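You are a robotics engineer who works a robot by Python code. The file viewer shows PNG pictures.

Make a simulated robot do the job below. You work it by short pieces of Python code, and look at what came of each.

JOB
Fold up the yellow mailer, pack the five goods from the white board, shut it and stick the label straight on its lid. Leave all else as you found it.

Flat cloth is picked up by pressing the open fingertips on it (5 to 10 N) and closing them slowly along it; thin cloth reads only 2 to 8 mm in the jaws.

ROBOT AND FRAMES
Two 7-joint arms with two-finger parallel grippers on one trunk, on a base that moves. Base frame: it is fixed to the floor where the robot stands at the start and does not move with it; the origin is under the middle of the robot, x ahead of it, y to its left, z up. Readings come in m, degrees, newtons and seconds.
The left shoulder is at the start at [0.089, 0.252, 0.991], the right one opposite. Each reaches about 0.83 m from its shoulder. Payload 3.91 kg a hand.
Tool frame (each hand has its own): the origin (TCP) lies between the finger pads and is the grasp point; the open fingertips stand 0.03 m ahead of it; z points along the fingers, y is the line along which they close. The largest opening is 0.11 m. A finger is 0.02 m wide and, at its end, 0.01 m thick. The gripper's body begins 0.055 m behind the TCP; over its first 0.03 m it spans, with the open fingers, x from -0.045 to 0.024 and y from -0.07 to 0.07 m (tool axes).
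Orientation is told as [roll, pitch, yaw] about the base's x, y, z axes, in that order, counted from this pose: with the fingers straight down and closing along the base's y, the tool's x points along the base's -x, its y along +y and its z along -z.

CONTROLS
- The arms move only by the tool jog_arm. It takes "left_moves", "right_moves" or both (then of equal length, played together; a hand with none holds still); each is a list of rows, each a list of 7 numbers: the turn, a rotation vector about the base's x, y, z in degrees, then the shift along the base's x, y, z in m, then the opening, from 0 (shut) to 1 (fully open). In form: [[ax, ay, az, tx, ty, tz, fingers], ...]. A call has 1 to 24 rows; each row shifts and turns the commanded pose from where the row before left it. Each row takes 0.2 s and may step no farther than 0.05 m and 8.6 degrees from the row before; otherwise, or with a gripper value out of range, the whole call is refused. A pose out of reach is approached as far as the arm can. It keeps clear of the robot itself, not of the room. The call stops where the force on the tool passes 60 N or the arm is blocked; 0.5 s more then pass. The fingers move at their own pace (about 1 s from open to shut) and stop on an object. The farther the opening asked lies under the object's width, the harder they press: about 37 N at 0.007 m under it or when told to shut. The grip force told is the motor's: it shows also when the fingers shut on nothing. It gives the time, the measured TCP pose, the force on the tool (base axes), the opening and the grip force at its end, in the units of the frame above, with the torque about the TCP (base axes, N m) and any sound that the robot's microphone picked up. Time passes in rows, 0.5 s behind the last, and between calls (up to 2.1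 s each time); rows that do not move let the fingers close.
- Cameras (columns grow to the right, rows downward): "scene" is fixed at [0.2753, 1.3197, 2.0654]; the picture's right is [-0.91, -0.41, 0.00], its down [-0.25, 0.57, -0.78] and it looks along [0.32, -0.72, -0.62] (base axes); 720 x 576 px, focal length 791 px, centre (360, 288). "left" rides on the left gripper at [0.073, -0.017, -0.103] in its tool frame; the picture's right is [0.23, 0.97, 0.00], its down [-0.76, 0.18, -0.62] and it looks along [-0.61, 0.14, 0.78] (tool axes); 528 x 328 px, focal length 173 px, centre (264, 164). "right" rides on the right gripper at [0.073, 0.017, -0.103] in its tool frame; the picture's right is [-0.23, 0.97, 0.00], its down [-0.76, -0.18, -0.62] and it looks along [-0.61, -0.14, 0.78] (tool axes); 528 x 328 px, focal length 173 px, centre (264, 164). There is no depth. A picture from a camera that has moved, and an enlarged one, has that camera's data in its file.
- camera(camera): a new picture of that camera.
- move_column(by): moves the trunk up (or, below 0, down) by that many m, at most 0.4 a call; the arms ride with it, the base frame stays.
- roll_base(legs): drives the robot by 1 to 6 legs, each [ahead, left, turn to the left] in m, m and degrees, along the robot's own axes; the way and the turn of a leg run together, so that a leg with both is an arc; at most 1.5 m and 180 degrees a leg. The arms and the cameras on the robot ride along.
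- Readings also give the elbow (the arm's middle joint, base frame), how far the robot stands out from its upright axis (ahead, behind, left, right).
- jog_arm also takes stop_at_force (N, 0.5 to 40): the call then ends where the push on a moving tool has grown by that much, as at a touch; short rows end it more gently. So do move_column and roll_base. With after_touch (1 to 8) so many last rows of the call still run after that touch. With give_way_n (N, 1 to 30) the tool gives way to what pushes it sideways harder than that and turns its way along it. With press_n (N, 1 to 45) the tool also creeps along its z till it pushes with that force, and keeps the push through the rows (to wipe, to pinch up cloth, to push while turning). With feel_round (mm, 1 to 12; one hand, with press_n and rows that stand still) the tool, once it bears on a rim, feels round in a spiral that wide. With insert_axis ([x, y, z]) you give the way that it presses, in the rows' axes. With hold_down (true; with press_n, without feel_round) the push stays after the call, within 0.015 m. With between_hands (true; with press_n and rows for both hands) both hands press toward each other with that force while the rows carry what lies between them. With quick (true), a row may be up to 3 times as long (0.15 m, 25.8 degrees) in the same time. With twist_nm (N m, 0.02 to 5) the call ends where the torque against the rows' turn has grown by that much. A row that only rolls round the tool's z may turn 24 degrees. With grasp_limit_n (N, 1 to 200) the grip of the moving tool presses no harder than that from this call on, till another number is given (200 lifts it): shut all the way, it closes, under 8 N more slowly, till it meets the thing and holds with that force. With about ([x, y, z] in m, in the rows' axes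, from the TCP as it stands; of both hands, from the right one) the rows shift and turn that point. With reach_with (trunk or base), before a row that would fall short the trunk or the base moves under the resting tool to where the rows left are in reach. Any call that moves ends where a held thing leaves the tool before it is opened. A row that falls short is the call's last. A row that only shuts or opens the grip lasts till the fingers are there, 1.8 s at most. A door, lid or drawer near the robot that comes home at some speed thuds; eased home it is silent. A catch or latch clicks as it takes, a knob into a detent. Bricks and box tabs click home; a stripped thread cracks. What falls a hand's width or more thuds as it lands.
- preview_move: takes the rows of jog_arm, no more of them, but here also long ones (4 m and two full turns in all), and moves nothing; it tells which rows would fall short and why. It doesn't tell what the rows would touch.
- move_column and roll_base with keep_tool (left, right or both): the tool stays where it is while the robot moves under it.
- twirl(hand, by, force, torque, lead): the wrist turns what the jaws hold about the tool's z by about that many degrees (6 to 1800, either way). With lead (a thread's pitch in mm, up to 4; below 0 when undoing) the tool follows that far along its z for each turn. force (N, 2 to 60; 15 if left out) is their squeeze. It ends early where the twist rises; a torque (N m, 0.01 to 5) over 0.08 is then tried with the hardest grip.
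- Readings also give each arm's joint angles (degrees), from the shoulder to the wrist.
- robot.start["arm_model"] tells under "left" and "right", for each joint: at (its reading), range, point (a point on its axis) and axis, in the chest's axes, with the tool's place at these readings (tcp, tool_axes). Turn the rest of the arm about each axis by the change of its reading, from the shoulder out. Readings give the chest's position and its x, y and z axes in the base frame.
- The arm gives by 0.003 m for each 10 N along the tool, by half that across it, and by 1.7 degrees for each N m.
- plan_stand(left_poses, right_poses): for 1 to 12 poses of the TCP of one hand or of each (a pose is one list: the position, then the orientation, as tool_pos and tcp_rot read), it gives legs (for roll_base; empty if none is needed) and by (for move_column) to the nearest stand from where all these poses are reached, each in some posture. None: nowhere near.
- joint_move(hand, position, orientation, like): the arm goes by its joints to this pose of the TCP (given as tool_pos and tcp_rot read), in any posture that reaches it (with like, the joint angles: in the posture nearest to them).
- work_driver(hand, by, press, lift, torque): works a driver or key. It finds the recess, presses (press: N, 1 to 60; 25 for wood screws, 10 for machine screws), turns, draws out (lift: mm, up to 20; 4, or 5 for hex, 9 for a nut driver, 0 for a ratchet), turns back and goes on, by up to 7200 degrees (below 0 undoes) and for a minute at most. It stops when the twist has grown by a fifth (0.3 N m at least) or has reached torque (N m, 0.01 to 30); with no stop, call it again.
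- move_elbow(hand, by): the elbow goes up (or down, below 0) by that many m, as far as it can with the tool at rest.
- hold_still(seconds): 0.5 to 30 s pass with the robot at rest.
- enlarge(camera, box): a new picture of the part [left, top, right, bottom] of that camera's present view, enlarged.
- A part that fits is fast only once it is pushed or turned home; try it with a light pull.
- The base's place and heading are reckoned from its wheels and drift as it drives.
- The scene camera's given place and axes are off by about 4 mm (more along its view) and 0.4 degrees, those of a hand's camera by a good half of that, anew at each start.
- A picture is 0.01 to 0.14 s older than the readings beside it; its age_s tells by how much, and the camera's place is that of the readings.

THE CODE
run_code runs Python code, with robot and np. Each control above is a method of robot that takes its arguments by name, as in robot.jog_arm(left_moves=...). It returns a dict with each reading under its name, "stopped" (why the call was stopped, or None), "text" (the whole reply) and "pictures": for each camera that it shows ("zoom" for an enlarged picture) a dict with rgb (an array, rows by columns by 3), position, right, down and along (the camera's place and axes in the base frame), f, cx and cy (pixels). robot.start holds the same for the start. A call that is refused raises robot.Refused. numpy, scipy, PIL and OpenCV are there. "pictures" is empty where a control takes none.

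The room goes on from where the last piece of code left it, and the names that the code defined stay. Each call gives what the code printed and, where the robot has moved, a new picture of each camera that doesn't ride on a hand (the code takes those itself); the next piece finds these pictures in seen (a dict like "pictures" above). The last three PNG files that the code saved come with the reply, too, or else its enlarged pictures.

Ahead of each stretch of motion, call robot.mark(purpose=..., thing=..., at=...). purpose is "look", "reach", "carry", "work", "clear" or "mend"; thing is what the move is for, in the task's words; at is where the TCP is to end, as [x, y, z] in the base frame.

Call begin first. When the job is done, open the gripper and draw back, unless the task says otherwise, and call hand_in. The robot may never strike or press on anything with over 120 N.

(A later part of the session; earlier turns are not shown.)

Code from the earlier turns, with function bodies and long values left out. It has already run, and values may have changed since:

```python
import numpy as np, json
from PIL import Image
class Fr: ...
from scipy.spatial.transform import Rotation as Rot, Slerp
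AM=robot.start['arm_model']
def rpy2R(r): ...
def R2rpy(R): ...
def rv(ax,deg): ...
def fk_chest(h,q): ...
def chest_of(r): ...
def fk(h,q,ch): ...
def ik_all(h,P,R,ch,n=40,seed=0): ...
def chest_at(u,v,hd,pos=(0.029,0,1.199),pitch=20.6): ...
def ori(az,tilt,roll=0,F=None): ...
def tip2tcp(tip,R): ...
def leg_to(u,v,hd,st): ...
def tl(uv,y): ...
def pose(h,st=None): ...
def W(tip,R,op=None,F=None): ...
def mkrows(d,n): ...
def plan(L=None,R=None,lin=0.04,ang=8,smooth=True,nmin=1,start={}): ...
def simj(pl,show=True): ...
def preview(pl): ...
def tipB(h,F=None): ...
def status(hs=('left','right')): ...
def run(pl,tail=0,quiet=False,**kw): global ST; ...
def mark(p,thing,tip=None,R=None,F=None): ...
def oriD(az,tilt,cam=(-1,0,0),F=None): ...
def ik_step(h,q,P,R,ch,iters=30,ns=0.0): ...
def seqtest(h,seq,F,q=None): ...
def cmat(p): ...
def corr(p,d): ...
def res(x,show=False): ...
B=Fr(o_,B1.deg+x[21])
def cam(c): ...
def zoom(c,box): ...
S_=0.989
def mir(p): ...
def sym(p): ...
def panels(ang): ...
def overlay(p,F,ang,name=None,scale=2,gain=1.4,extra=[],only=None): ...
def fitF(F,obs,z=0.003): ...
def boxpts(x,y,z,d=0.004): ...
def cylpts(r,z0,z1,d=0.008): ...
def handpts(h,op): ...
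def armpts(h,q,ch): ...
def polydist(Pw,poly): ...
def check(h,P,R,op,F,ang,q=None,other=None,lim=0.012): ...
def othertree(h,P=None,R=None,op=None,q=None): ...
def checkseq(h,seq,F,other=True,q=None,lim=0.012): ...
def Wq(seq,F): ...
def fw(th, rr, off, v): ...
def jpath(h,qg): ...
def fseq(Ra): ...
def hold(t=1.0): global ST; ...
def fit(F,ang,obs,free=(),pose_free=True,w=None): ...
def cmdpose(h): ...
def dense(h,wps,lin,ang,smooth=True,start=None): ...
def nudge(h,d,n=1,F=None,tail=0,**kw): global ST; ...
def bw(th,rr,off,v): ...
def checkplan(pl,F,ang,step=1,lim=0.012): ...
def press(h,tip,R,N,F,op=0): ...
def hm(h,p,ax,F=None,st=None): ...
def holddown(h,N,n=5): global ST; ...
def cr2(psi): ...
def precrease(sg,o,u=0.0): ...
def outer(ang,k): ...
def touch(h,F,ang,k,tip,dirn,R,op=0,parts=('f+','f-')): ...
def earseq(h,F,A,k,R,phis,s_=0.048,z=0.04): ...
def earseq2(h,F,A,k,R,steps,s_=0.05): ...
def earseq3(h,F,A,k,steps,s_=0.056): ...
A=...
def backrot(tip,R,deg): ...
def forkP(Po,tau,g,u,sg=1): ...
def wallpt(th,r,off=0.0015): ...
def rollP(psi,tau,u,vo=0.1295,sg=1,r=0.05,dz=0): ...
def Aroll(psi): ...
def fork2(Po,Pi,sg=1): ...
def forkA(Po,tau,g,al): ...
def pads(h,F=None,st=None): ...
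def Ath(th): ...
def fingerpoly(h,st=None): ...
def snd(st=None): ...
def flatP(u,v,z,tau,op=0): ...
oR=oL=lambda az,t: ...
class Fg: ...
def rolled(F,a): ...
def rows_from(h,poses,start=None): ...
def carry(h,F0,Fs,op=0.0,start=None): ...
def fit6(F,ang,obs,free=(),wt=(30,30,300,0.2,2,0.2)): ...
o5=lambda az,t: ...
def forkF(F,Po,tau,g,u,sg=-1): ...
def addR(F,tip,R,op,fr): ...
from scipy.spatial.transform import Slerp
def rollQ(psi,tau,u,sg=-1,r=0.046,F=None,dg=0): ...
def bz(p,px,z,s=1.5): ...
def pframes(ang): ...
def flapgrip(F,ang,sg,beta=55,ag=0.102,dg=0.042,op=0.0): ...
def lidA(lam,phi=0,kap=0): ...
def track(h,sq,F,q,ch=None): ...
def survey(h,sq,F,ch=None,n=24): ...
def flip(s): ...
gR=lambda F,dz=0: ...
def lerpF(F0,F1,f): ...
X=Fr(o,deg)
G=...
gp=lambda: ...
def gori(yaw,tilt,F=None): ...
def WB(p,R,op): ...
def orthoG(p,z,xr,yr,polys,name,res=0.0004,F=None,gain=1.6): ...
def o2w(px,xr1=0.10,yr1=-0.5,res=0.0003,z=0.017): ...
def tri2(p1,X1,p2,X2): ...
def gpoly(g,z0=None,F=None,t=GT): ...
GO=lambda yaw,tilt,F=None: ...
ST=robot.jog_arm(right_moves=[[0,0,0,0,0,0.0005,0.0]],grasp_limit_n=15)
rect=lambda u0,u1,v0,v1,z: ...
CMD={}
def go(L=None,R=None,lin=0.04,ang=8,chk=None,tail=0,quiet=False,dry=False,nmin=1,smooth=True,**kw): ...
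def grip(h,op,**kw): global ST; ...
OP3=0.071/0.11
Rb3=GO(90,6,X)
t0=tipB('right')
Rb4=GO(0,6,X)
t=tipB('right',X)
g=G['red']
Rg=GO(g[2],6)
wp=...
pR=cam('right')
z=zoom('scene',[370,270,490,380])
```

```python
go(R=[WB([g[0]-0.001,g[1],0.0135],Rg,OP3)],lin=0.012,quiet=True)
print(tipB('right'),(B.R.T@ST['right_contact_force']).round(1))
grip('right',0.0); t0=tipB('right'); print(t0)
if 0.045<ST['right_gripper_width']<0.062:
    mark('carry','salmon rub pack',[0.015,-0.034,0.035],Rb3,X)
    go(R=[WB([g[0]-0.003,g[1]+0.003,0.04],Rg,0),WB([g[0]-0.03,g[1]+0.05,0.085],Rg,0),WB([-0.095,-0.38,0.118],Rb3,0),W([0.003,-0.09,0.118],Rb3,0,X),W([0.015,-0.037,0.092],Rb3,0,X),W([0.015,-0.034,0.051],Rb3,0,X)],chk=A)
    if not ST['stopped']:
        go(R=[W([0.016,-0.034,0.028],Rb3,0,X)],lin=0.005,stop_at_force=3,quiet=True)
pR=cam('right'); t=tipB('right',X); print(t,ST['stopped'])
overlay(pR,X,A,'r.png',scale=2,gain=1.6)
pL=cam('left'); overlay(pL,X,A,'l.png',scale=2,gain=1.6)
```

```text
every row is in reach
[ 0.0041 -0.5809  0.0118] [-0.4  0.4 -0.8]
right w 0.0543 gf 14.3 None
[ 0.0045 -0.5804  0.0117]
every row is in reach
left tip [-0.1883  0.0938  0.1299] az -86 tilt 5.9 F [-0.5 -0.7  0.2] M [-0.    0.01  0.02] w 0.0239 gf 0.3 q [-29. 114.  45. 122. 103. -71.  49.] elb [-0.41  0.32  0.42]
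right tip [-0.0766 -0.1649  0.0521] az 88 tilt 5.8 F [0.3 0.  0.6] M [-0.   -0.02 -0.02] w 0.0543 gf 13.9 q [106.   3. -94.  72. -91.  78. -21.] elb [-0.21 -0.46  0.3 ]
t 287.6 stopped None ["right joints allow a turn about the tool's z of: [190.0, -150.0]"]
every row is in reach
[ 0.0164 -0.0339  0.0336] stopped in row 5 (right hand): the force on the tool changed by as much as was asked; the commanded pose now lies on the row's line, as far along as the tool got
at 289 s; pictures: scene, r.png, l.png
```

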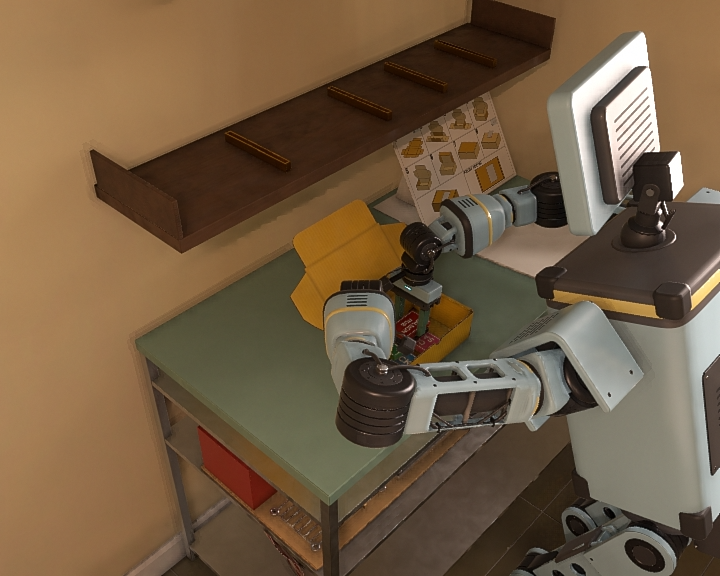

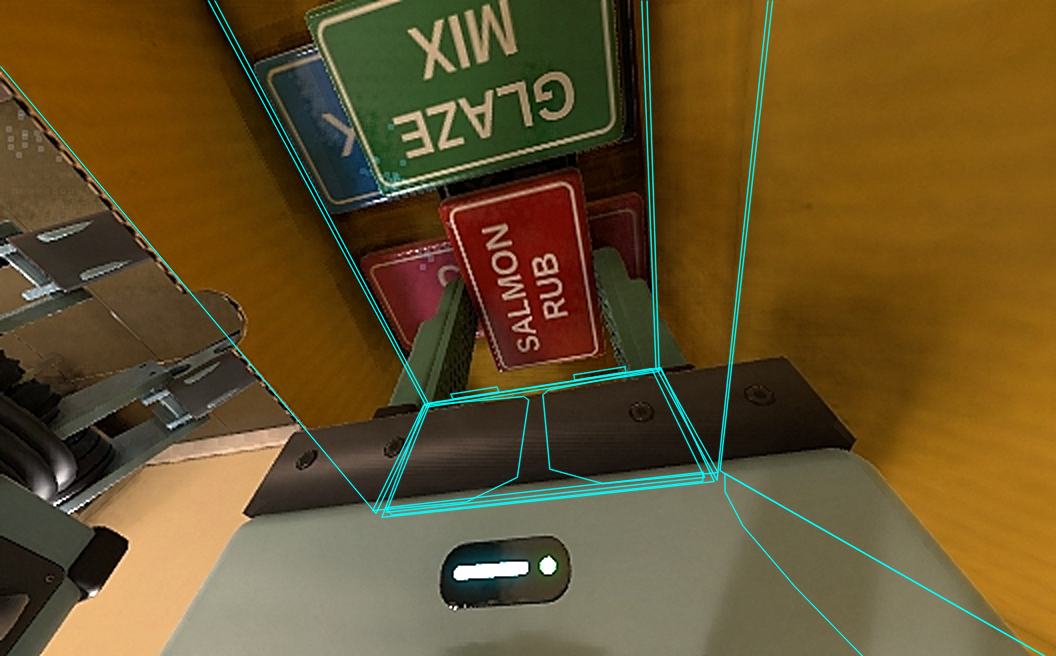

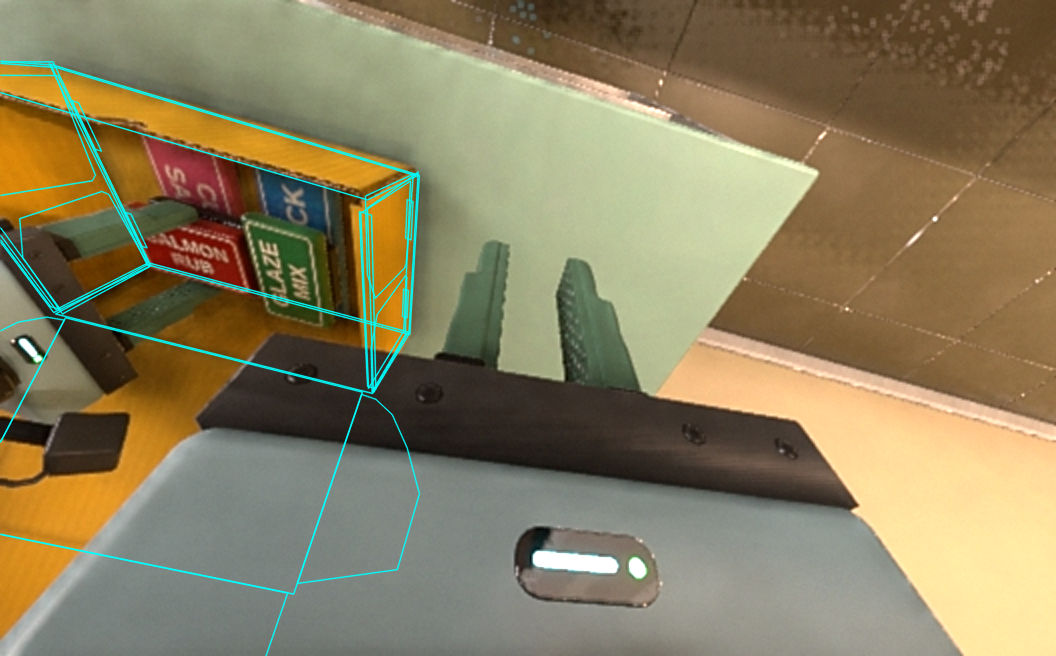

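```python
print(S_); print({h:AM[h]['range'] for h in ('left','right')})
pn=panels(A)
for k in ('lid','dL','dR','tuck'): print(k,pn[k].round(3).tolist())
print('chest',B.l(ST['chest position']))
z=zoom('scene',[275,185,495,385]); overlay(z,X,A,'z.png',scale=1.5,gain=1.3)
```

```text
0.989
{'left': [[-66.0, 170.0], [-23.0, 147.0], [-147.0, 147.0], [2.0, 144.0], [-164.0, 164.0], [-115.0, 115.0], [-172.0, 172.0]], 'right': [[-66.0, 170.0], [-23.0, 147.0], [-147.0, 147.0], [2.0, 144.0], [-164.0, 164.0], [-115.0, 115.0], [-172.0, 172.0]]}
lid [[0.082, 0.117, 0.082], [0.185, 0.117, 0.197], [0.185, -0.117, 0.197], [0.082, -0.117, 0.082]]
dL [[0.083, 0.117, 0.083], [0.084, 0.13, 0.084], [0.09, 0.146, 0.09], [0.105, 0.166, 0.107], [0.126, 0.186, 0.132], [0.164, 0.186, 0.174], [0.18, 0.117, 0.192]]
dR [[0.083, -0.117, 0.083], [0.084, -0.13, 0.084], [0.09, -0.146, 0.09], [0.105, -0.166, 0.107], [0.126, -0.186, 0.132], [0.164, -0.186, 0.174], [0.18, -0.117, 0.192]]
tuck [[0.185, 0.113, 0.197], [0.221, 0.113, 0.239], [0.229, 0.106, 0.247], [0.233, 0.093, 0.252], [0.233, -0.093, 0.252], [0.229, -0.106, 0.247], [0.221, -0.113, 0.239], [0.185, -0.113, 0.197]]
chest [-0.5619 -0.2223  0.3423]
at 289 s; pictures: z.png
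```

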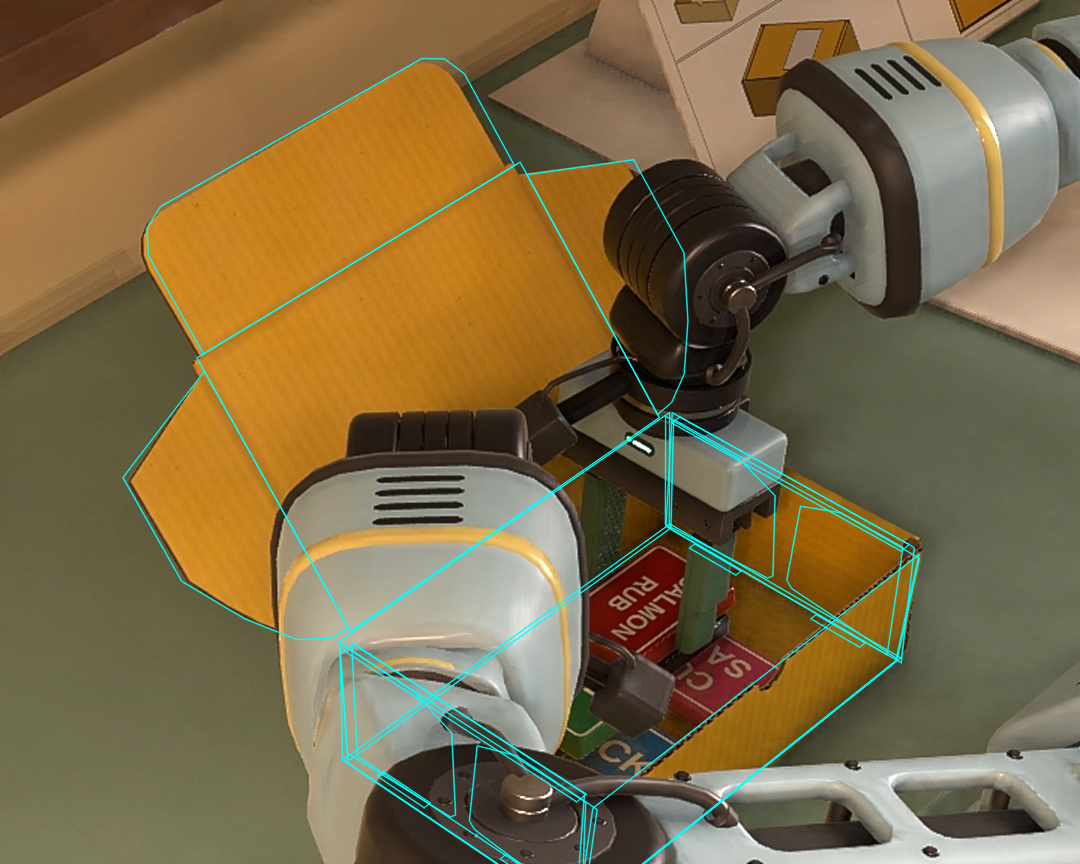

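```python
LAM0=-41.5
def forkseq(F,sg,beta=58,lamh0=12,lam1=-6,phi1=10,g0=0.058,g1=0.012,n=5,gap=0.008,ag=0.102,dg=0.042,tc=0.031):
    "approach poses + pull poses; the rear pad's point tc from the tip rides on the flap's upper edge"
    b=np.radians(beta);k='dL' if sg>0 else 'dR';out=[]
    def at(s,extra=0.0,back=0.0):
        lam=LAM0+(lam1-LAM0)*s;phi=phi1*s;ang=lidA(lam,phi)
        Rk,tk=pframes(ang)[k];C=Rk@np.array([0.158+ag+tc*np.sin(b),sg*(0.117+dg+tc*np.cos(b)),0.0])+tk
        R=flapgrip(F,lidA(lamh0+(lam1-lamh0)*s,phi),sg,beta)[1];Rl=F.R.T@R
        y=Rl[:,1]*np.sign(Rl[0,1]);gg=g0+(g1-g0)*s
        tip=C+Rl[:,2]*(tc-back)-y*(gg/2-extra)
        return list(tip),R,gg/0.11,ang
    return [at(0,gap,0.055),at(0,gap)],[at(s) for s in np.linspace(0,1,n+1)]
def swingseq(F,sg,beta=58,lam1=-6,lam2=40):
    s=[flapgrip(F,lidA(lam1,p),sg,beta) for p in (10,30,50,70,85,96)]
    return s+[flapgrip(F,lidA(l,96),sg,beta) for l in np.linspace(lam1,lam2,6)[1:]]
for h,sg in (('left',1),('right',-1)):
    for fl in (0,1):
        a_,p_=forkseq(X,sg); sq=a_+p_+swingseq(X,sg)
        if fl: sq=[flip(s) for s in sq]
        print(h,'flip',fl); survey(h,sq,X,n=30)
```

```text
left flip 0
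   left err 0.107 margin 0 [-51. 138.  60.  63. -39.  65.  93.] -> [-30. 138.  35.  90. -33.  47. 135.] -> [-59. 139.  45. 141.  -2. -95. 128.] elb [-0.28  0.23  0.36]
   left err 0.000 margin 3 [-50. 138.  59.  63. 142. -64. -87.] -> [-44. 129.  59.  90. 126. -57. -33.] -> [-59. 139.  45. 141.  -2. -95. 128.] elb [-0.28  0.23  0.36]
left flip 1
   left err 0.022 margin 0 [ 121.   45. -102.   63.  -53.   70.  -81.] -> [110.  54. -83.  90. -74.  72. -24.] -> [ 136.   23. -147.  140. -164.   95.  147.] elb [-0.25  0.14  0.45]
   left err 0.100 margin 0 [ 119.  -15.   98.   63.  -70. -104.   43.] -> [141. -23. 129.  90. -95. -84.  65.] -> [ 133.  -23.  147.  140.  -19. -104.   42.] elb [-0.24 -0.09  0.43]
right flip 0
   right err 0.107 margin 0 [ 121.   28. -102.   69.  -59.   59.  120.] -> [ 132.   29. -114.   90.  -62.   49.  172.] -> [  99.   12. -106.  122.    4. -112.  113.] elb [-0.22 -0.52  0.26]
   right err 0.000 margin 3 [108.  28. -78.  69. 102. -70. -55.] -> [104.  30. -74.  90.  90. -74.  -1.] -> [  99.   12. -106.  122.    4. -112.  112.] elb [-0.22 -0.52  0.26]
right flip 1
   right err 0.000 margin 10 [ 130.   25. -119.   69.  -42.   52.  -67.] -> [112.  32. -85.  90. -83.  67.  -2.] -> [ 122.    1. -125.  122. -154.  105.  140.] elb [-0.21 -0.46  0.38]
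   right err 0.157 margin 0 [  84.    8.  -21.   69.   55. -102.  119.] -> [ 131.   29. -113.   90.  118.  -50.  172.] -> [ 33.  -3. -51. 122. 134.  82.  45.] elb [-0.45 -0.43  0.02]
at 289 s; pictures: none, as the robot has not moved
```

```python
def prev_seq(**hs):
    rows={h+'_moves':rows_from(h,Wq(s,X),CMD.get(h))[0] for h,s in hs.items()}
    a=robot.preview_move(**rows); print(a['text']); return a
aL,pLs=forkseq(X,1); sL=swingseq(X,1)
aR,pRs=forkseq(X,-1); sR=swingseq(X,-1); aR,pRs,sR=[[flip(s) for s in q] for q in (aR,pRs,sR)]
A0=lidA(LAM0)
preR=[([0.016,-0.036,0.105],Rb3,OP3,A0),([0.04,-0.13,0.16],Slerp([0,1],Rot.from_matrix([Rb3,aR[0][1]]))(0.6).as_matrix(),0.55,A0)]
RL0=pose('left')[1]
preL=[([0.0,0.23,0.18],Slerp([0,1],Rot.from_matrix([RL0,aL[0][1]]))(0.55).as_matrix(),0.5,A0)]
print('L'); checkseq('left',preL+aL+pLs+sL,X,other=None)
print('R'); checkseq('right',preR+aR+pRs+sR,X,other=None)
prev_seq(left=preL+aL+pLs+sL); prev_seq(right=preR+aR+pRs+sR)
```

```text
L
[0.   0.23 0.18] [-27. 116.  44. 106. 115. -60. -19.]  | 
[0.144 0.188 0.191] [-55. 136.  69.  63. 134. -67. -84.]  | 
[0.154 0.159 0.145] [-60. 140.  69.  63. 134. -61. -84.]  | f+~dL 7, f-~dL 2
[0.146 0.159 0.144] [-59. 138.  68.  66. 134. -60. -83.]  | f+~dL 0, f-~dL 6
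[0.135 0.158 0.157] [-57. 138.  67.  67. 134. -63. -78.]  | f+~dL 0, f-~dL 11
[0.123 0.158 0.168] [-55. 137.  67.  69. 134. -65. -73.]  | f+~dL 1
[0.11  0.157 0.176] [-54. 136.  67.  70. 134. -67. -69.]  | f+~dL 2
[0.097 0.157 0.181] [-53. 135.  66.  73. 135. -69. -64.]  | f+~dL 2
[0.082 0.158 0.183] [-51. 134.  66.  75. 135. -71. -60.]  | f+~dL 3, f-~dL 9
[0.087 0.158 0.182] [-52. 135.  66.  73. 135. -71. -61.]  | f+~dL 1, f-~dL 1
[0.073 0.153 0.184] [-44. 129.  59.  90. 126. -57. -33.]  | f+~dL 2, f-~dL 2
[0.062 0.144 0.185] [-36. 129.  52. 102. 111. -48.   2.]  | f+~dL 2, f-~dL 2
[0.055 0.131 0.186] [-33. 133.  51. 110.  94. -50.  39.]  | f+~dL 2, f-~dL 2
[0.052 0.121 0.186] [-35. 137.  54. 111.  86. -58.  63.]  | f+~dL 1, f-~dL 1
[0.053 0.113 0.186] [-37. 141.  58. 111.  83. -65.  77.]  | f+~dL 1, f-~dL 1
[0.036 0.113 0.18 ] [-37. 138.  56. 122.  67. -64.  91.]  | f+~dL 1, f-~dL 1
[0.021 0.113 0.171] [-39. 136.  53. 131.  50. -68. 105.]  | f+~dL 1, f-~dL 1
[0.007 0.113 0.16 ] [-43. 136.  51. 137.  32. -75. 116.]  | f+~dL 1, f-~dL 1
[-0.005  0.113  0.147] [-50. 137.  48. 141.  15. -85. 124.]  | f+~dL 1, f-~dL 1
[-0.014  0.113  0.132] [-59. 139.  45. 141.  -2. -95. 128.]  | f+~dL 1, f-~dL 1
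R
[ 0.016 -0.036  0.105] [112.   3. -94.  73. -86.  81. -20.]  | 
[ 0.04 -0.13  0.16] [112.  28. -87.  92. -85.  71. -28.]  | 
[ 0.144 -0.188  0.191] [108.  28. -79.  69. -77.  70. -55.]  | 
[ 0.154 -0.159  0.145] [105.  23. -80.  65. -80.  66. -56.]  | f+~dR 7, f-~dR 2
[ 0.146 -0.159  0.144] [104.  25. -80.  68. -80.  65. -54.]  | f+~dR 0, f-~dR 6
[ 0.135 -0.158  0.157] [106.  25. -80.  69. -79.  68. -50.]  | f+~dR 0, f-~dR 12
[ 0.123 -0.158  0.168] [107.  26. -80.  71. -77.  70. -45.]  | f+~dR 1
[ 0.11  -0.157  0.176] [108.  26. -80.  73. -75.  72. -41.]  | f+~dR 2
[ 0.097 -0.157  0.181] [108.  27. -81.  74. -74.  73. -36.]  | f+~dR 2, f-~dR 12
[ 0.082 -0.158  0.183] [109.  28. -81.  77. -72.  74. -32.]  | f+~dR 3, f-~dR 9
[ 0.087 -0.158  0.182] [109.  28. -82.  75. -71.  74. -33.]  | f+~dR 2, f-~dR 2
[ 0.073 -0.153  0.184] [111.  32. -84.  90. -83.  67.  -2.]  | f+~dR 2, f-~dR 2
[ 0.062 -0.144  0.185] [113.  31. -86.  98. -97.  69.  30.]  | f+~dR 1, f-~dR 1
[ 0.055 -0.131  0.186] [ 117.   25.  -90.  101. -105.   75.   59.]  | f+~dR 1, f-~dR 1
[ 0.052 -0.121  0.186] [ 121.   19.  -95.   98. -105.   80.   77.]  | f+~dR 2, f-~dR 2
[ 0.053 -0.113  0.186] [ 124.   13.  -98.   94. -103.   83.   88.]  | f+~dR 1, f-~dR 1
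[ 0.036 -0.113  0.18 ] [ 125.   14. -102.  105. -113.   83.  100.]  | f+~dR 2, f-~dR 2
[ 0.021 -0.113  0.171] [ 125.   14. -105.  113. -125.   86.  111.]  | f+~dR 2, f-~dR 2
[ 0.007 -0.113  0.16 ] [ 124.   11. -110.  119. -136.   91.  121.]  | f+~dR 1, f-~dR 1
[-0.005 -0.113  0.147] [ 123.    7. -117.  122. -146.   97.  131.]  | f+~dR 2, f-~dR 2
[-0.014 -0.113  0.132] [ 122.    1. -125.  122. -154.  105.  140.]  | f+~dR 1, f-~dR 1
every row is in reach
every row is in reach
at 289 s; pictures: scene
```

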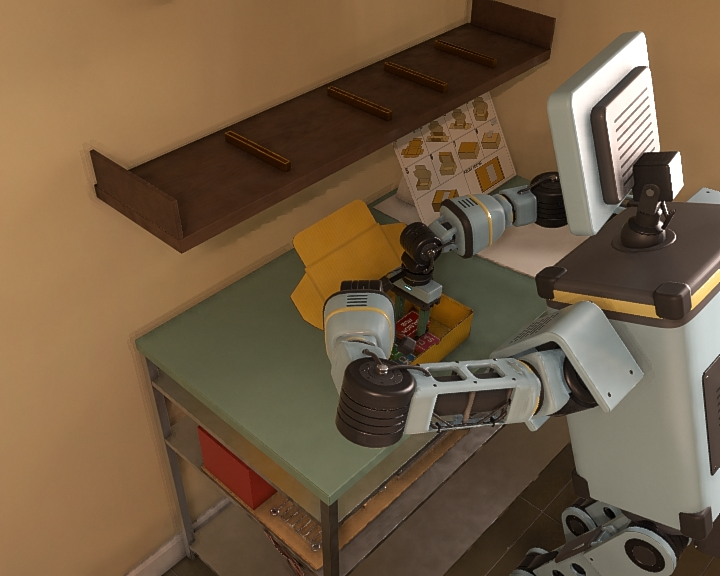

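```python
aL,pLs=forkseq(X,1,g0=0.066,gap=0.012); aR,pRs=forkseq(X,-1,g0=0.066,gap=0.012); aR,pRs=[[flip(s) for s in q] for q in (aR,pRs)]
mark('clear','salmon rub pack',[0.016,-0.036,0.105],Rb3,X); grip('right',OP3,grasp_limit_n=15)
wR=Wq([([0.0165,-0.034,0.07],Rb3,OP3,A0),([0.018,-0.04,0.108],Rb3,OP3,A0),([0.05,-0.13,0.165],preR[1][1],0.62,A0),([0.105,-0.20,0.205],aR[0][1],0.6,A0),aR[0]],X)
wL=Wq([preL[0],([0.10,0.215,0.205],aL[0][1],0.6,A0),aL[0]],X)
pl=go(L=wL,R=wR,chk=A0,dry=True)
print(len(pl['left'][0]))
```

```text
right w 0.0713 gf 0.0 None
every row is in reach
NOT RUN
14
at 290 s; pictures: scene
```

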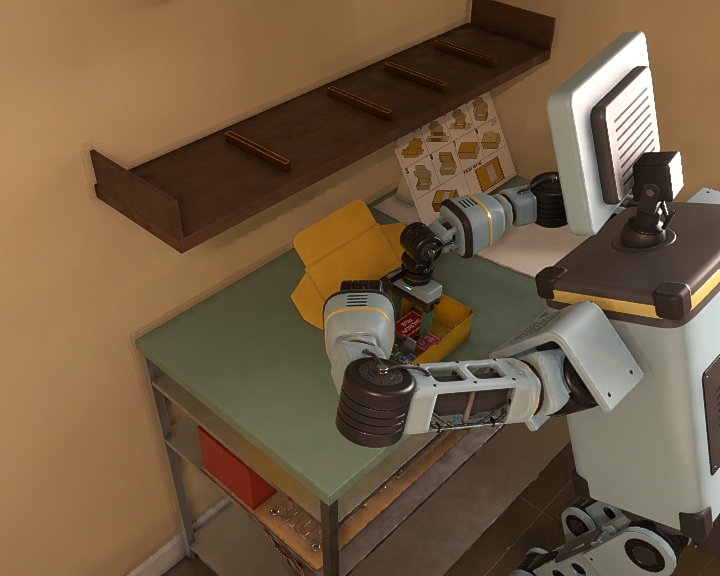

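```python
mark('reach','dust flaps of the mailer lid',aR[1][0],aR[1][1],X)
go(L=wL,R=wR,lin=0.035)
pL=cam('left'); overlay(pL,X,A0,'l.png',scale=2,gain=1.4)
pR=cam('right'); overlay(pR,X,A0,'r.png',scale=2,gain=1.4)
z=zoom('scene',[255,165,495,385]); overlay(z,X,A0,'z.png',scale=1.4,gain=1.3)
```

```text
every row is in reach
left tip [0.0521 0.0573 0.1928] az -72 tilt 34.0 F [-0.2  0.2  0.2] M [-0.03 -0.01  0.02] w 0.066 gf 0.1 q [-54. 136.  67.  64. 135. -66. -84.] elb [-0.29  0.24  0.39]
right tip [ 0.0525 -0.3192  0.194 ] az 71 tilt 33.8 F [-0.2  0.2 -0.9] M [-0.03 -0.    0.  ] w 0.0663 gf 0.2 q [107.  28. -75.  69. -80.  72. -54.] elb [-0.24 -0.61  0.32]
t 294.1 stopped None ["left joints allow a turn about the tool's z of: [90.0, -270.0]", "right joints allow a turn about the tool's z of: [230.0, -110.0]"]
at 294 s; pictures: scene, l.png, r.png, z.png
```

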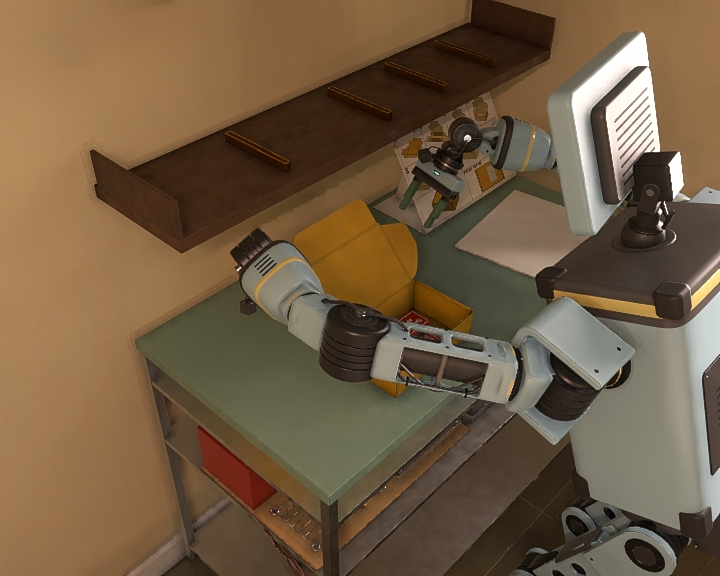

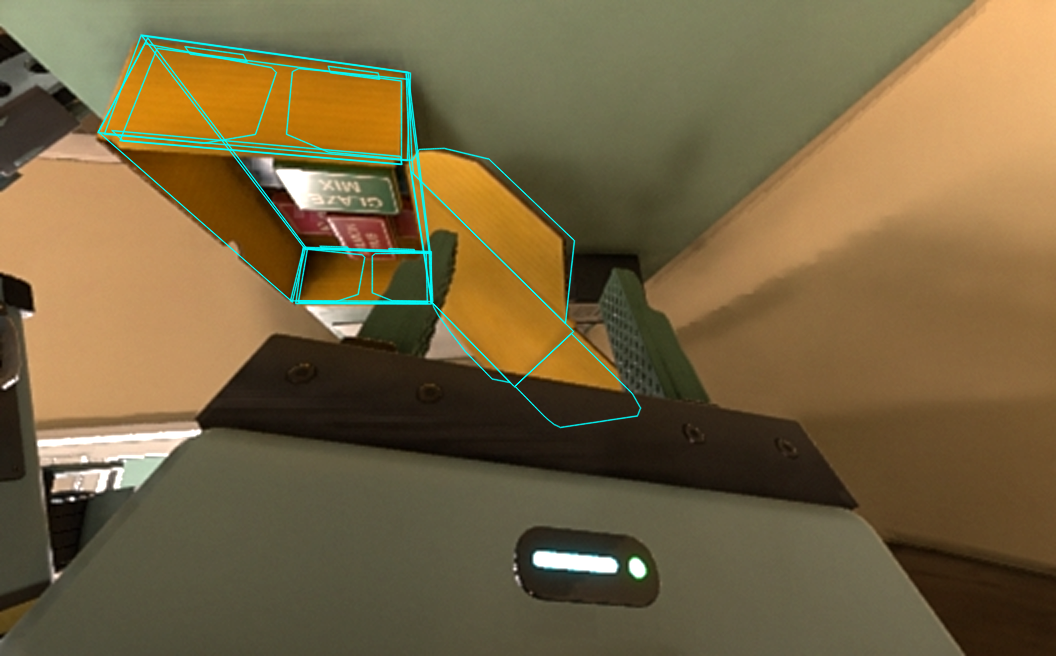

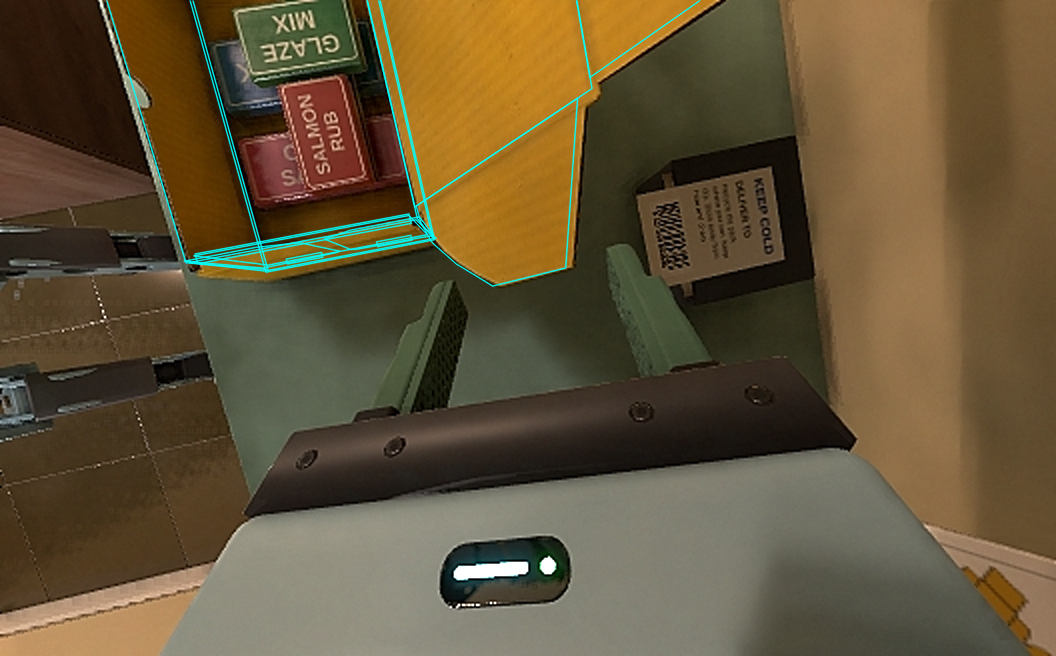

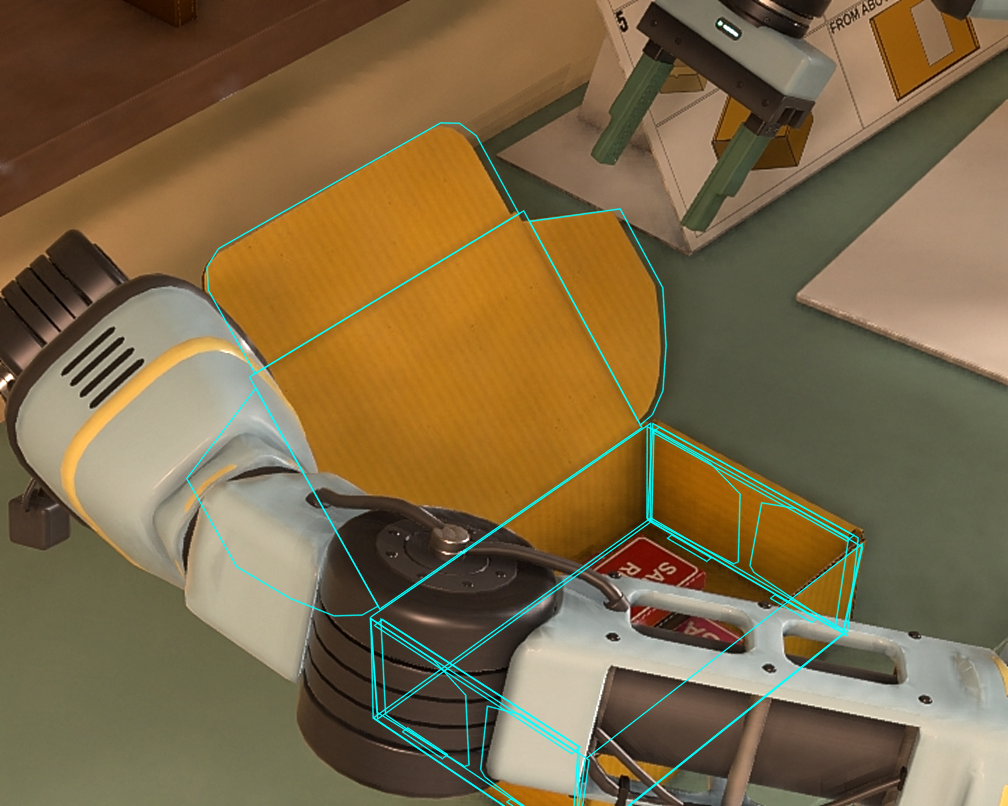

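```python
pLab1=pR; zLab1=zoom('right',[305,60,415,160])
zl=zoom('left',[30,0,330,200]); overlay(zl,X,A0,'l.png',scale=1.8,gain=1.4)
zr=zoom('right',[60,0,330,170]); overlay(zr,X,A0,'r.png',scale=1.8,gain=1.4)
Image.fromarray(np.clip(zLab1['rgb']*1.6,0,255).astype(np.uint8)).save('lab.png'); print(zl['rgb'].shape,zr['rgb'].shape)
```

```text
(328, 528, 3) (328, 528, 3)
at 294 s; pictures: l.png, r.png, lab.png
```

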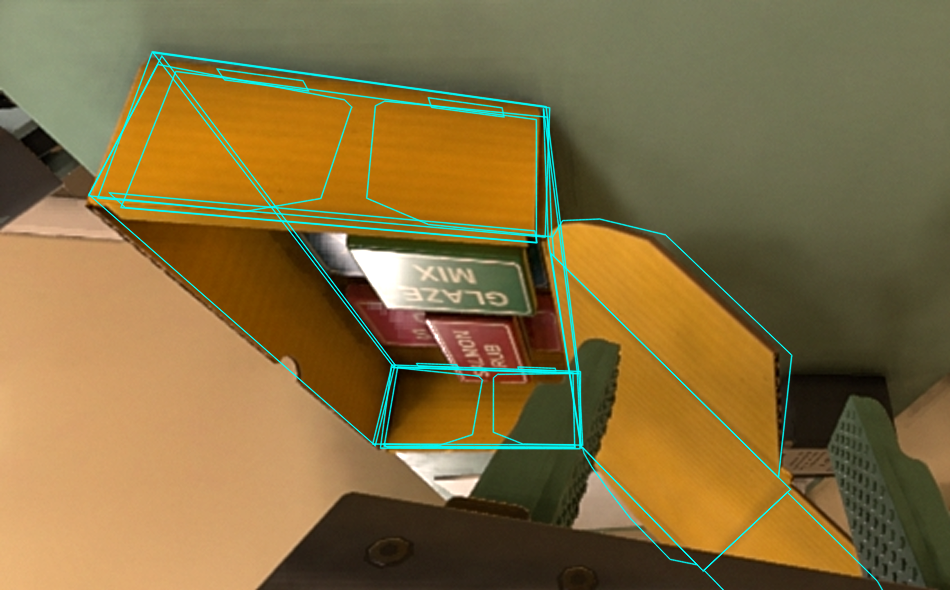

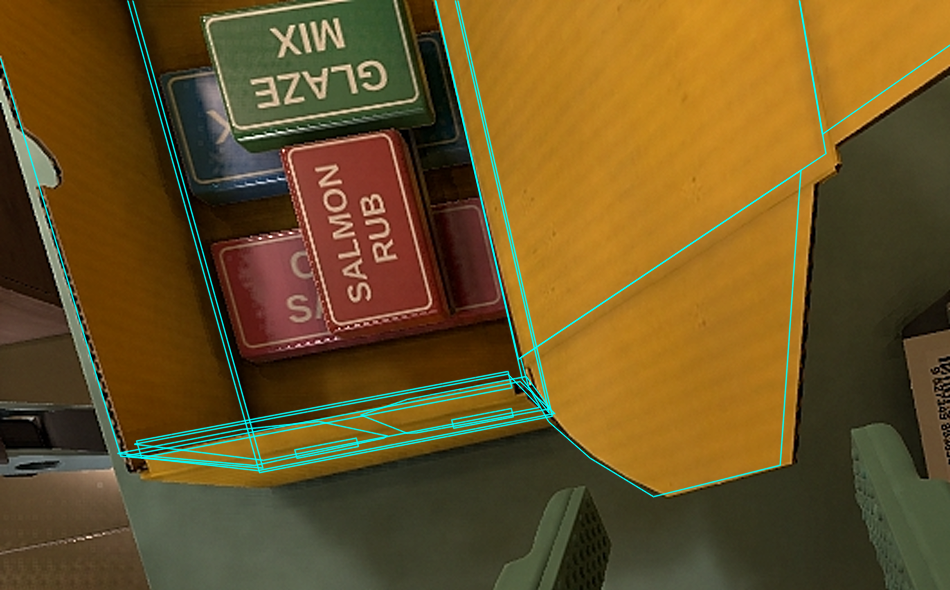

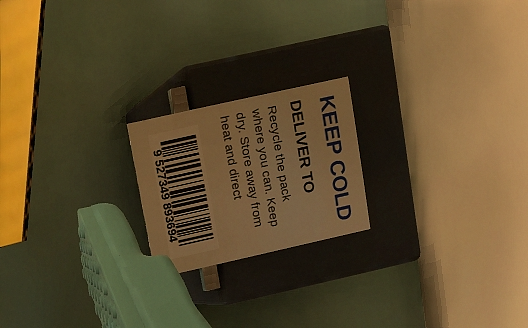

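```python
k=1/1.8
obs=[('dL',5,zl,(773*k,351*k)),('dL',4,zl,(648*k,238*k)),('dL',6,zl,(779*k,470*k)),
     ('dR',5,zr,(792*k,463*k)),('dR',4,zr,(663*k,495*k)),('dR',6,zr,(815*k,184*k)),
     ('F',0,zl,(88*k,201*k)),('F',3,zr,(128*k,470*k)),('Bk',0,zl,(546*k,113*k))]
X1,A1=fit(X,A0,obs,free=('lid','dL','dR','F'))
overlay(zl,X1,A1,'l.png',scale=1.8,gain=1.4);overlay(zr,X1,A1,'r.png',scale=1.8,gain=1.4)
print(B.l(X.o),X.deg-B.deg)
```

```text
pose [-0.0916 -0.1326  0.7399] {'F': 83.7, 'Bk': 87, 'lid': -40.1, 'dL': 3.6, 'eBL': 90, 'eBR': 90, 'tL': 90, 'iL': 90, 'eFL': 90, 'eFR': 90, 'sL': 90, 'tR': 90, 'iR': 90, 'sR': 90, 'tuck': 0, 'dR': 1.8} res mm [ 2.3  2.4  0.9  1.3  0.5  0.8  0.6  0.5 -0.2  1.2  0.9 -2.8  0.6  1.8 -1.5 -1.3 -4.  -0.4]
[-0.0917 -0.1292  0.    ] -0.1994792942153758
at 294 s; pictures: l.png, r.png
```

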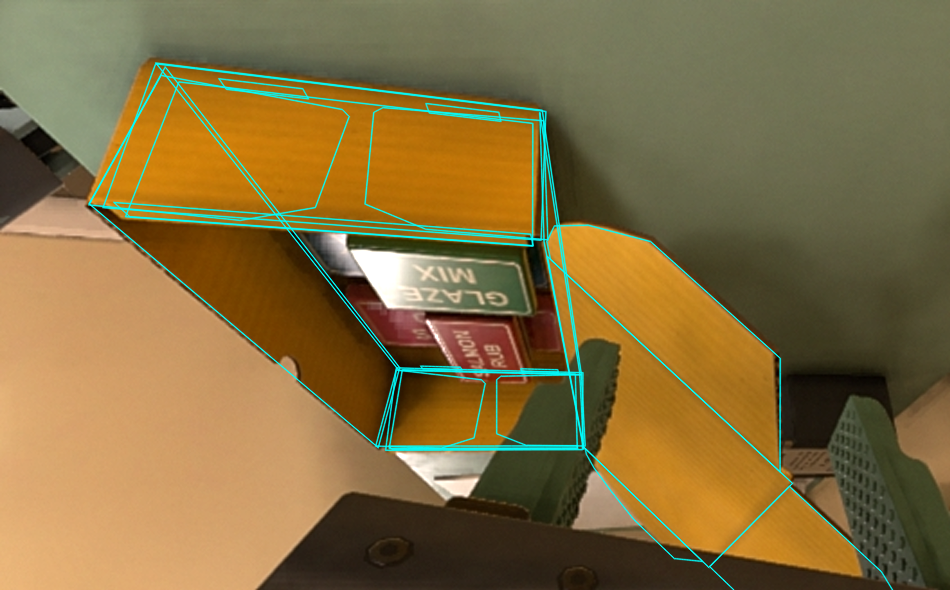

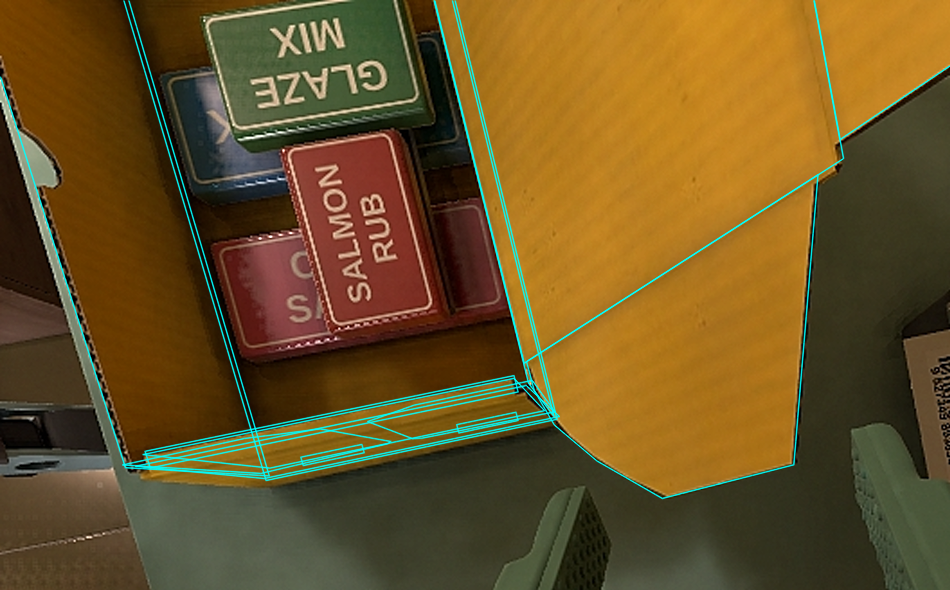

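```python
X=X1; LAM0=-42.5; A0=lidA(LAM0)
aL,pLs=forkseq(X,1,g0=0.066,gap=0.010,g1=0.014); aR,pRs=forkseq(X,-1,g0=0.066,gap=0.010,g1=0.014); aR,pRs=[[flip(s) for s in q] for q in (aR,pRs)]
go(L=Wq(aL[1:],X),R=Wq(aR[1:],X),lin=0.018,chk=A0,quiet=True)
print(ST['stopped'],[(B.R.T@ST[h+'_contact_force']).round(1) for h in ('left','right')])
if not ST['stopped']:
    mark('work','mailer lid',pRs[-1][0],pRs[-1][1],X)
    go(L=Wq(pLs,X),R=Wq(pRs,X),lin=0.011,ang=3,tail=2)
Ap=lidA(-6,10)
pL=cam('left'); overlay(pL,X,Ap,'l.png',scale=2,gain=1.4)
pR=cam('right'); overlay(pR,X,Ap,'r.png',scale=2,gain=1.4)
z=zoom('scene',[255,165,495,385]); overlay(z,X,Ap,'z.png',scale=1.4,gain=1.3)
```

```text
2 left [0.151 0.174 0.167] f+~dL 11
2 right [ 0.148 -0.173  0.167] f+~dR 8, wrist~SHELF 25
3 left [0.152 0.167 0.155] f+~dL 10
3 right [ 0.151 -0.166  0.155] f+~dR 8, wrist~SHELF 24
4 left [0.154 0.159 0.143] f+~dL 9, f-~dL 4
4 right [ 0.154 -0.159  0.143] f+~dR 9, f-~dR 4
every row is in reach
None [array([-0.4, -0.4, -0.2]), array([ 0.3, -0.1,  0.2])]
every row is in reach
left tip [-0.0131  0.0249  0.1848] az -89 tilt 31.5 F [ 1.4 -0.3  0.5] M [ 0.02 -0.02 -0.02] w 0.0137 gf 0.4 q [-49. 134.  64.  77. 136. -69. -59.] elb [-0.3   0.25  0.41]
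right tip [-0.008  -0.2891  0.1826] az 91 tilt 31.3 F [0.2 0.4 0.2] M [0.   0.   0.01] w 0.0189 gf 0.4 q [107.  28. -78.  75. -74.  77. -33.] elb [-0.24 -0.61  0.32]
t 298.1 stopped None ["left joints allow a turn about the tool's z of: [120.0, -240.0]", "right joints allow a turn about the tool's z of: [210.0, -140.0]"]
at 298 s; pictures: scene, l.png, r.png, z.png
```

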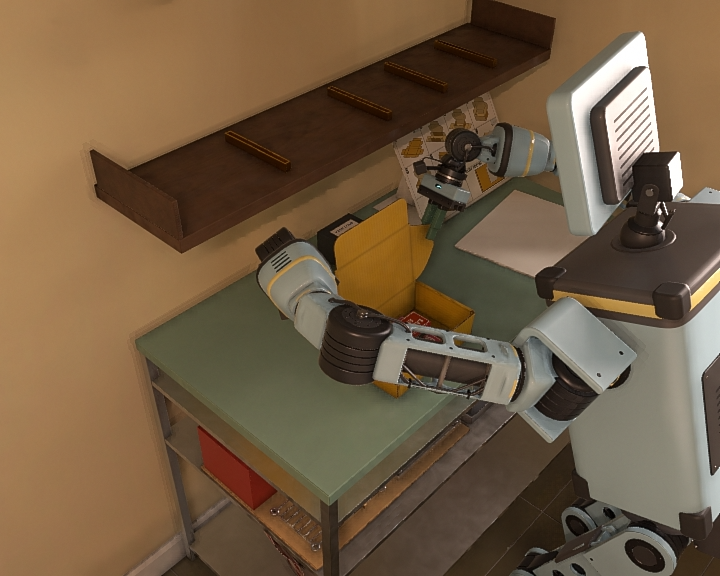

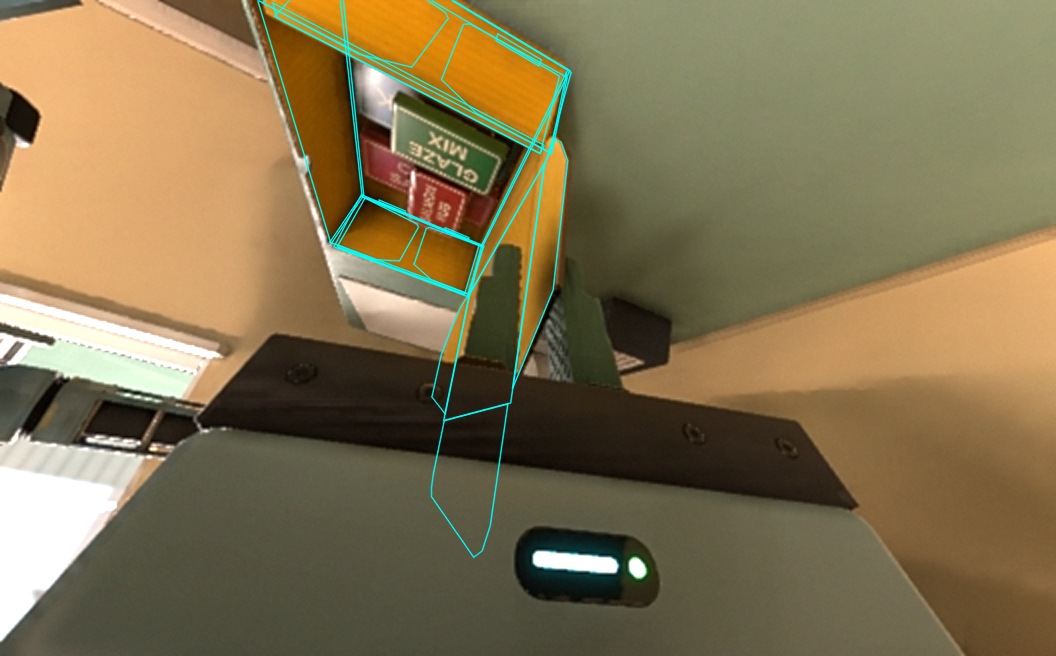

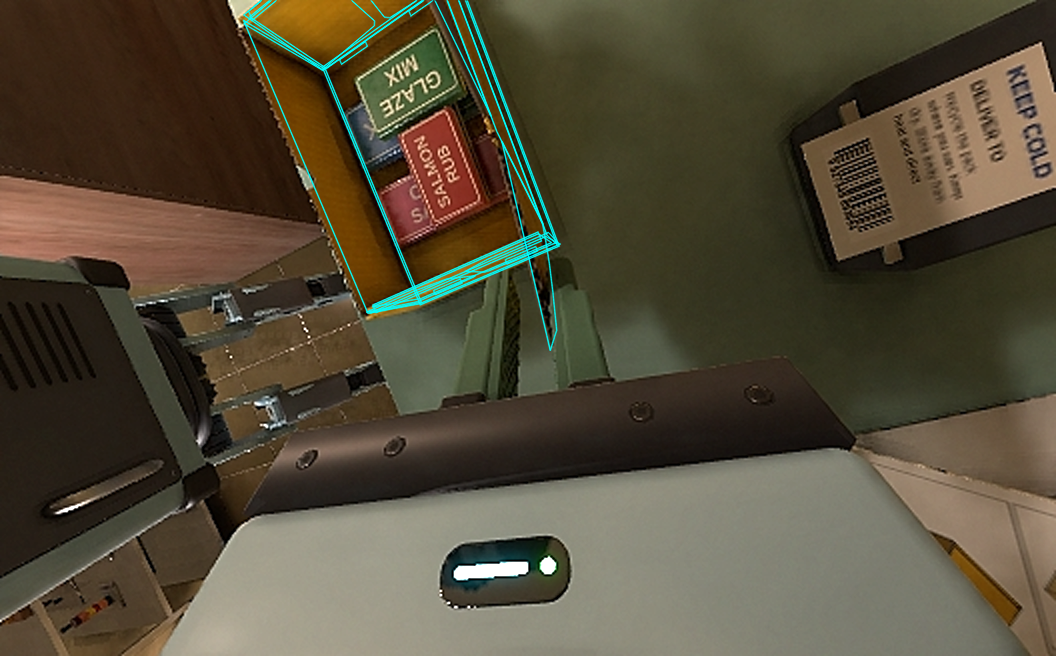

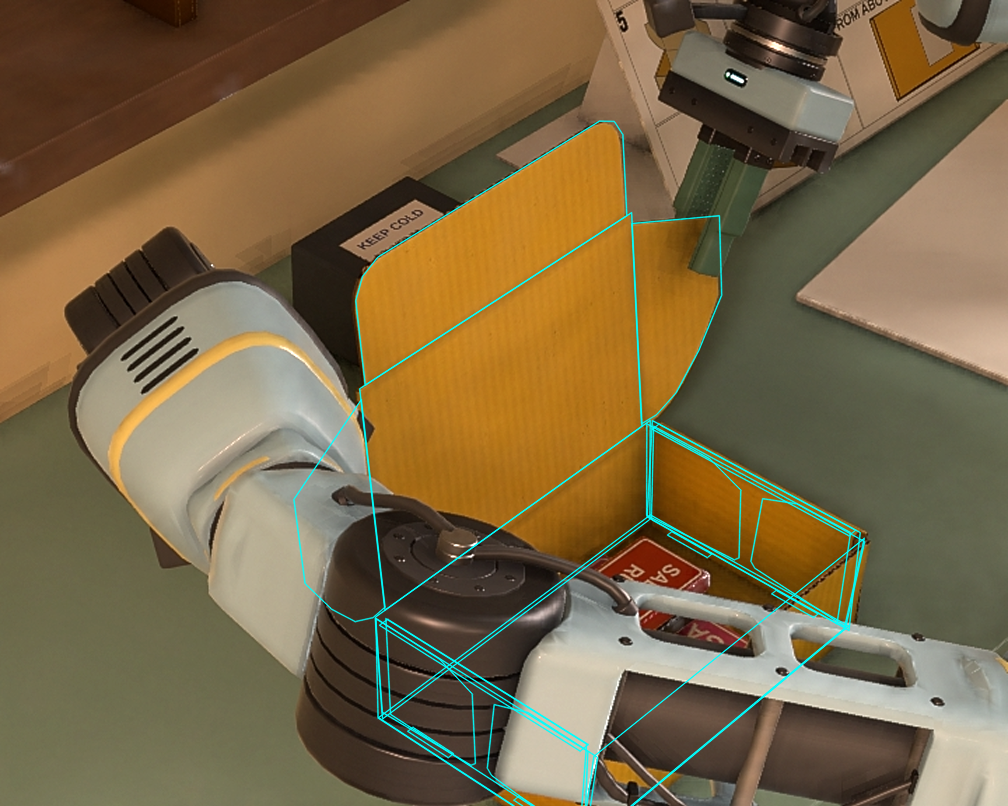

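```python
pLab2=pR; zLab2=zoom('right',[380,0,528,150])
BETA=58
def fg(lam,phi,op=0.0,F=None):
    F=F or X
    l=flapgrip(F,lidA(lam,phi),1,BETA,op=op); r=flip(flapgrip(F,lidA(lam,phi),-1,BETA,op=op)); return l,r
def both(lst,F=None):
    F=F or X; s=[fg(*a,F=F) for a in lst]; return dict(L=Wq([x[0] for x in s],F),R=Wq([x[1] for x in s],F))
mark('work','dust flaps of the mailer lid',fg(-6,96)[1][0],fg(-6,96)[1][1],X)
go(**both([(-6,12,0.0)]),nmin=1,tail=4,grasp_limit_n=9)
if max(ST['left_gripper_width'],ST['right_gripper_width'])<0.006:
    go(**both([(-6,p) for p in (20,30,40,50)]),ang=5,tail=2)
Ap=lidA(-6,50)
pR=cam('right'); overlay(pR,X,Ap,'r.png',scale=2,gain=1.4)
pL=cam('left'); overlay(pL,X,Ap,'l.png',scale=2,gain=1.4)
z=zoom('scene',[275,175,495,385]); overlay(z,X,Ap,'z.png',scale=1.4,gain=1.3)
```

```text
every row is in reach
left tip [-0.0095  0.0257  0.1836] az -88 tilt 31.7 F [-0.7 -1.8  0.9] M [-0.04  0.09 -0.03] w 0.0024 gf 18.9 q [-49. 134.  63.  77. 136. -68. -57.] elb [-0.3   0.25  0.41]
right tip [-0.0037 -0.2898  0.1829] az 89 tilt 31.4 F [-1.   1.9  1.5] M [0.04 0.06 0.1 ] w 0.003 gf 8.4 q [107.  28. -78.  75. -74.  76. -31.] elb [-0.24 -0.61  0.32]
t 299.4 stopped None ["left joints allow a turn about the tool's z of: [120.0, -240.0]", "right joints allow a turn about the tool's z of: [210.0, -140.0]"]
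every row is in reach
left tip [-0.0325  0.013   0.1857] az -47 tilt 28.0 F [ 0.7 -0.9  1. ] M [-0.06 -0.02 -0.12] w 0.0024 gf 18.7 q [-31. 131.  46. 103. 115. -45.   2.] elb [-0.34  0.27  0.46]
right tip [-0.0281 -0.275   0.1862] az 48 tilt 27.8 F [0.  1.5 2.9] M [ 0.04 -0.05  0.21] w 0.0031 gf 9.7 q [113.  31. -86.  98. -96.  69.  28.] elb [-0.24 -0.62  0.35]
t 301.5 stopped None ["left joints allow a turn about the tool's z of: [180.0, -190.0]", "right joints allow a turn about the tool's z of: [140.0, -200.0]"]
at 302 s; pictures: scene, r.png, l.png, z.png
```

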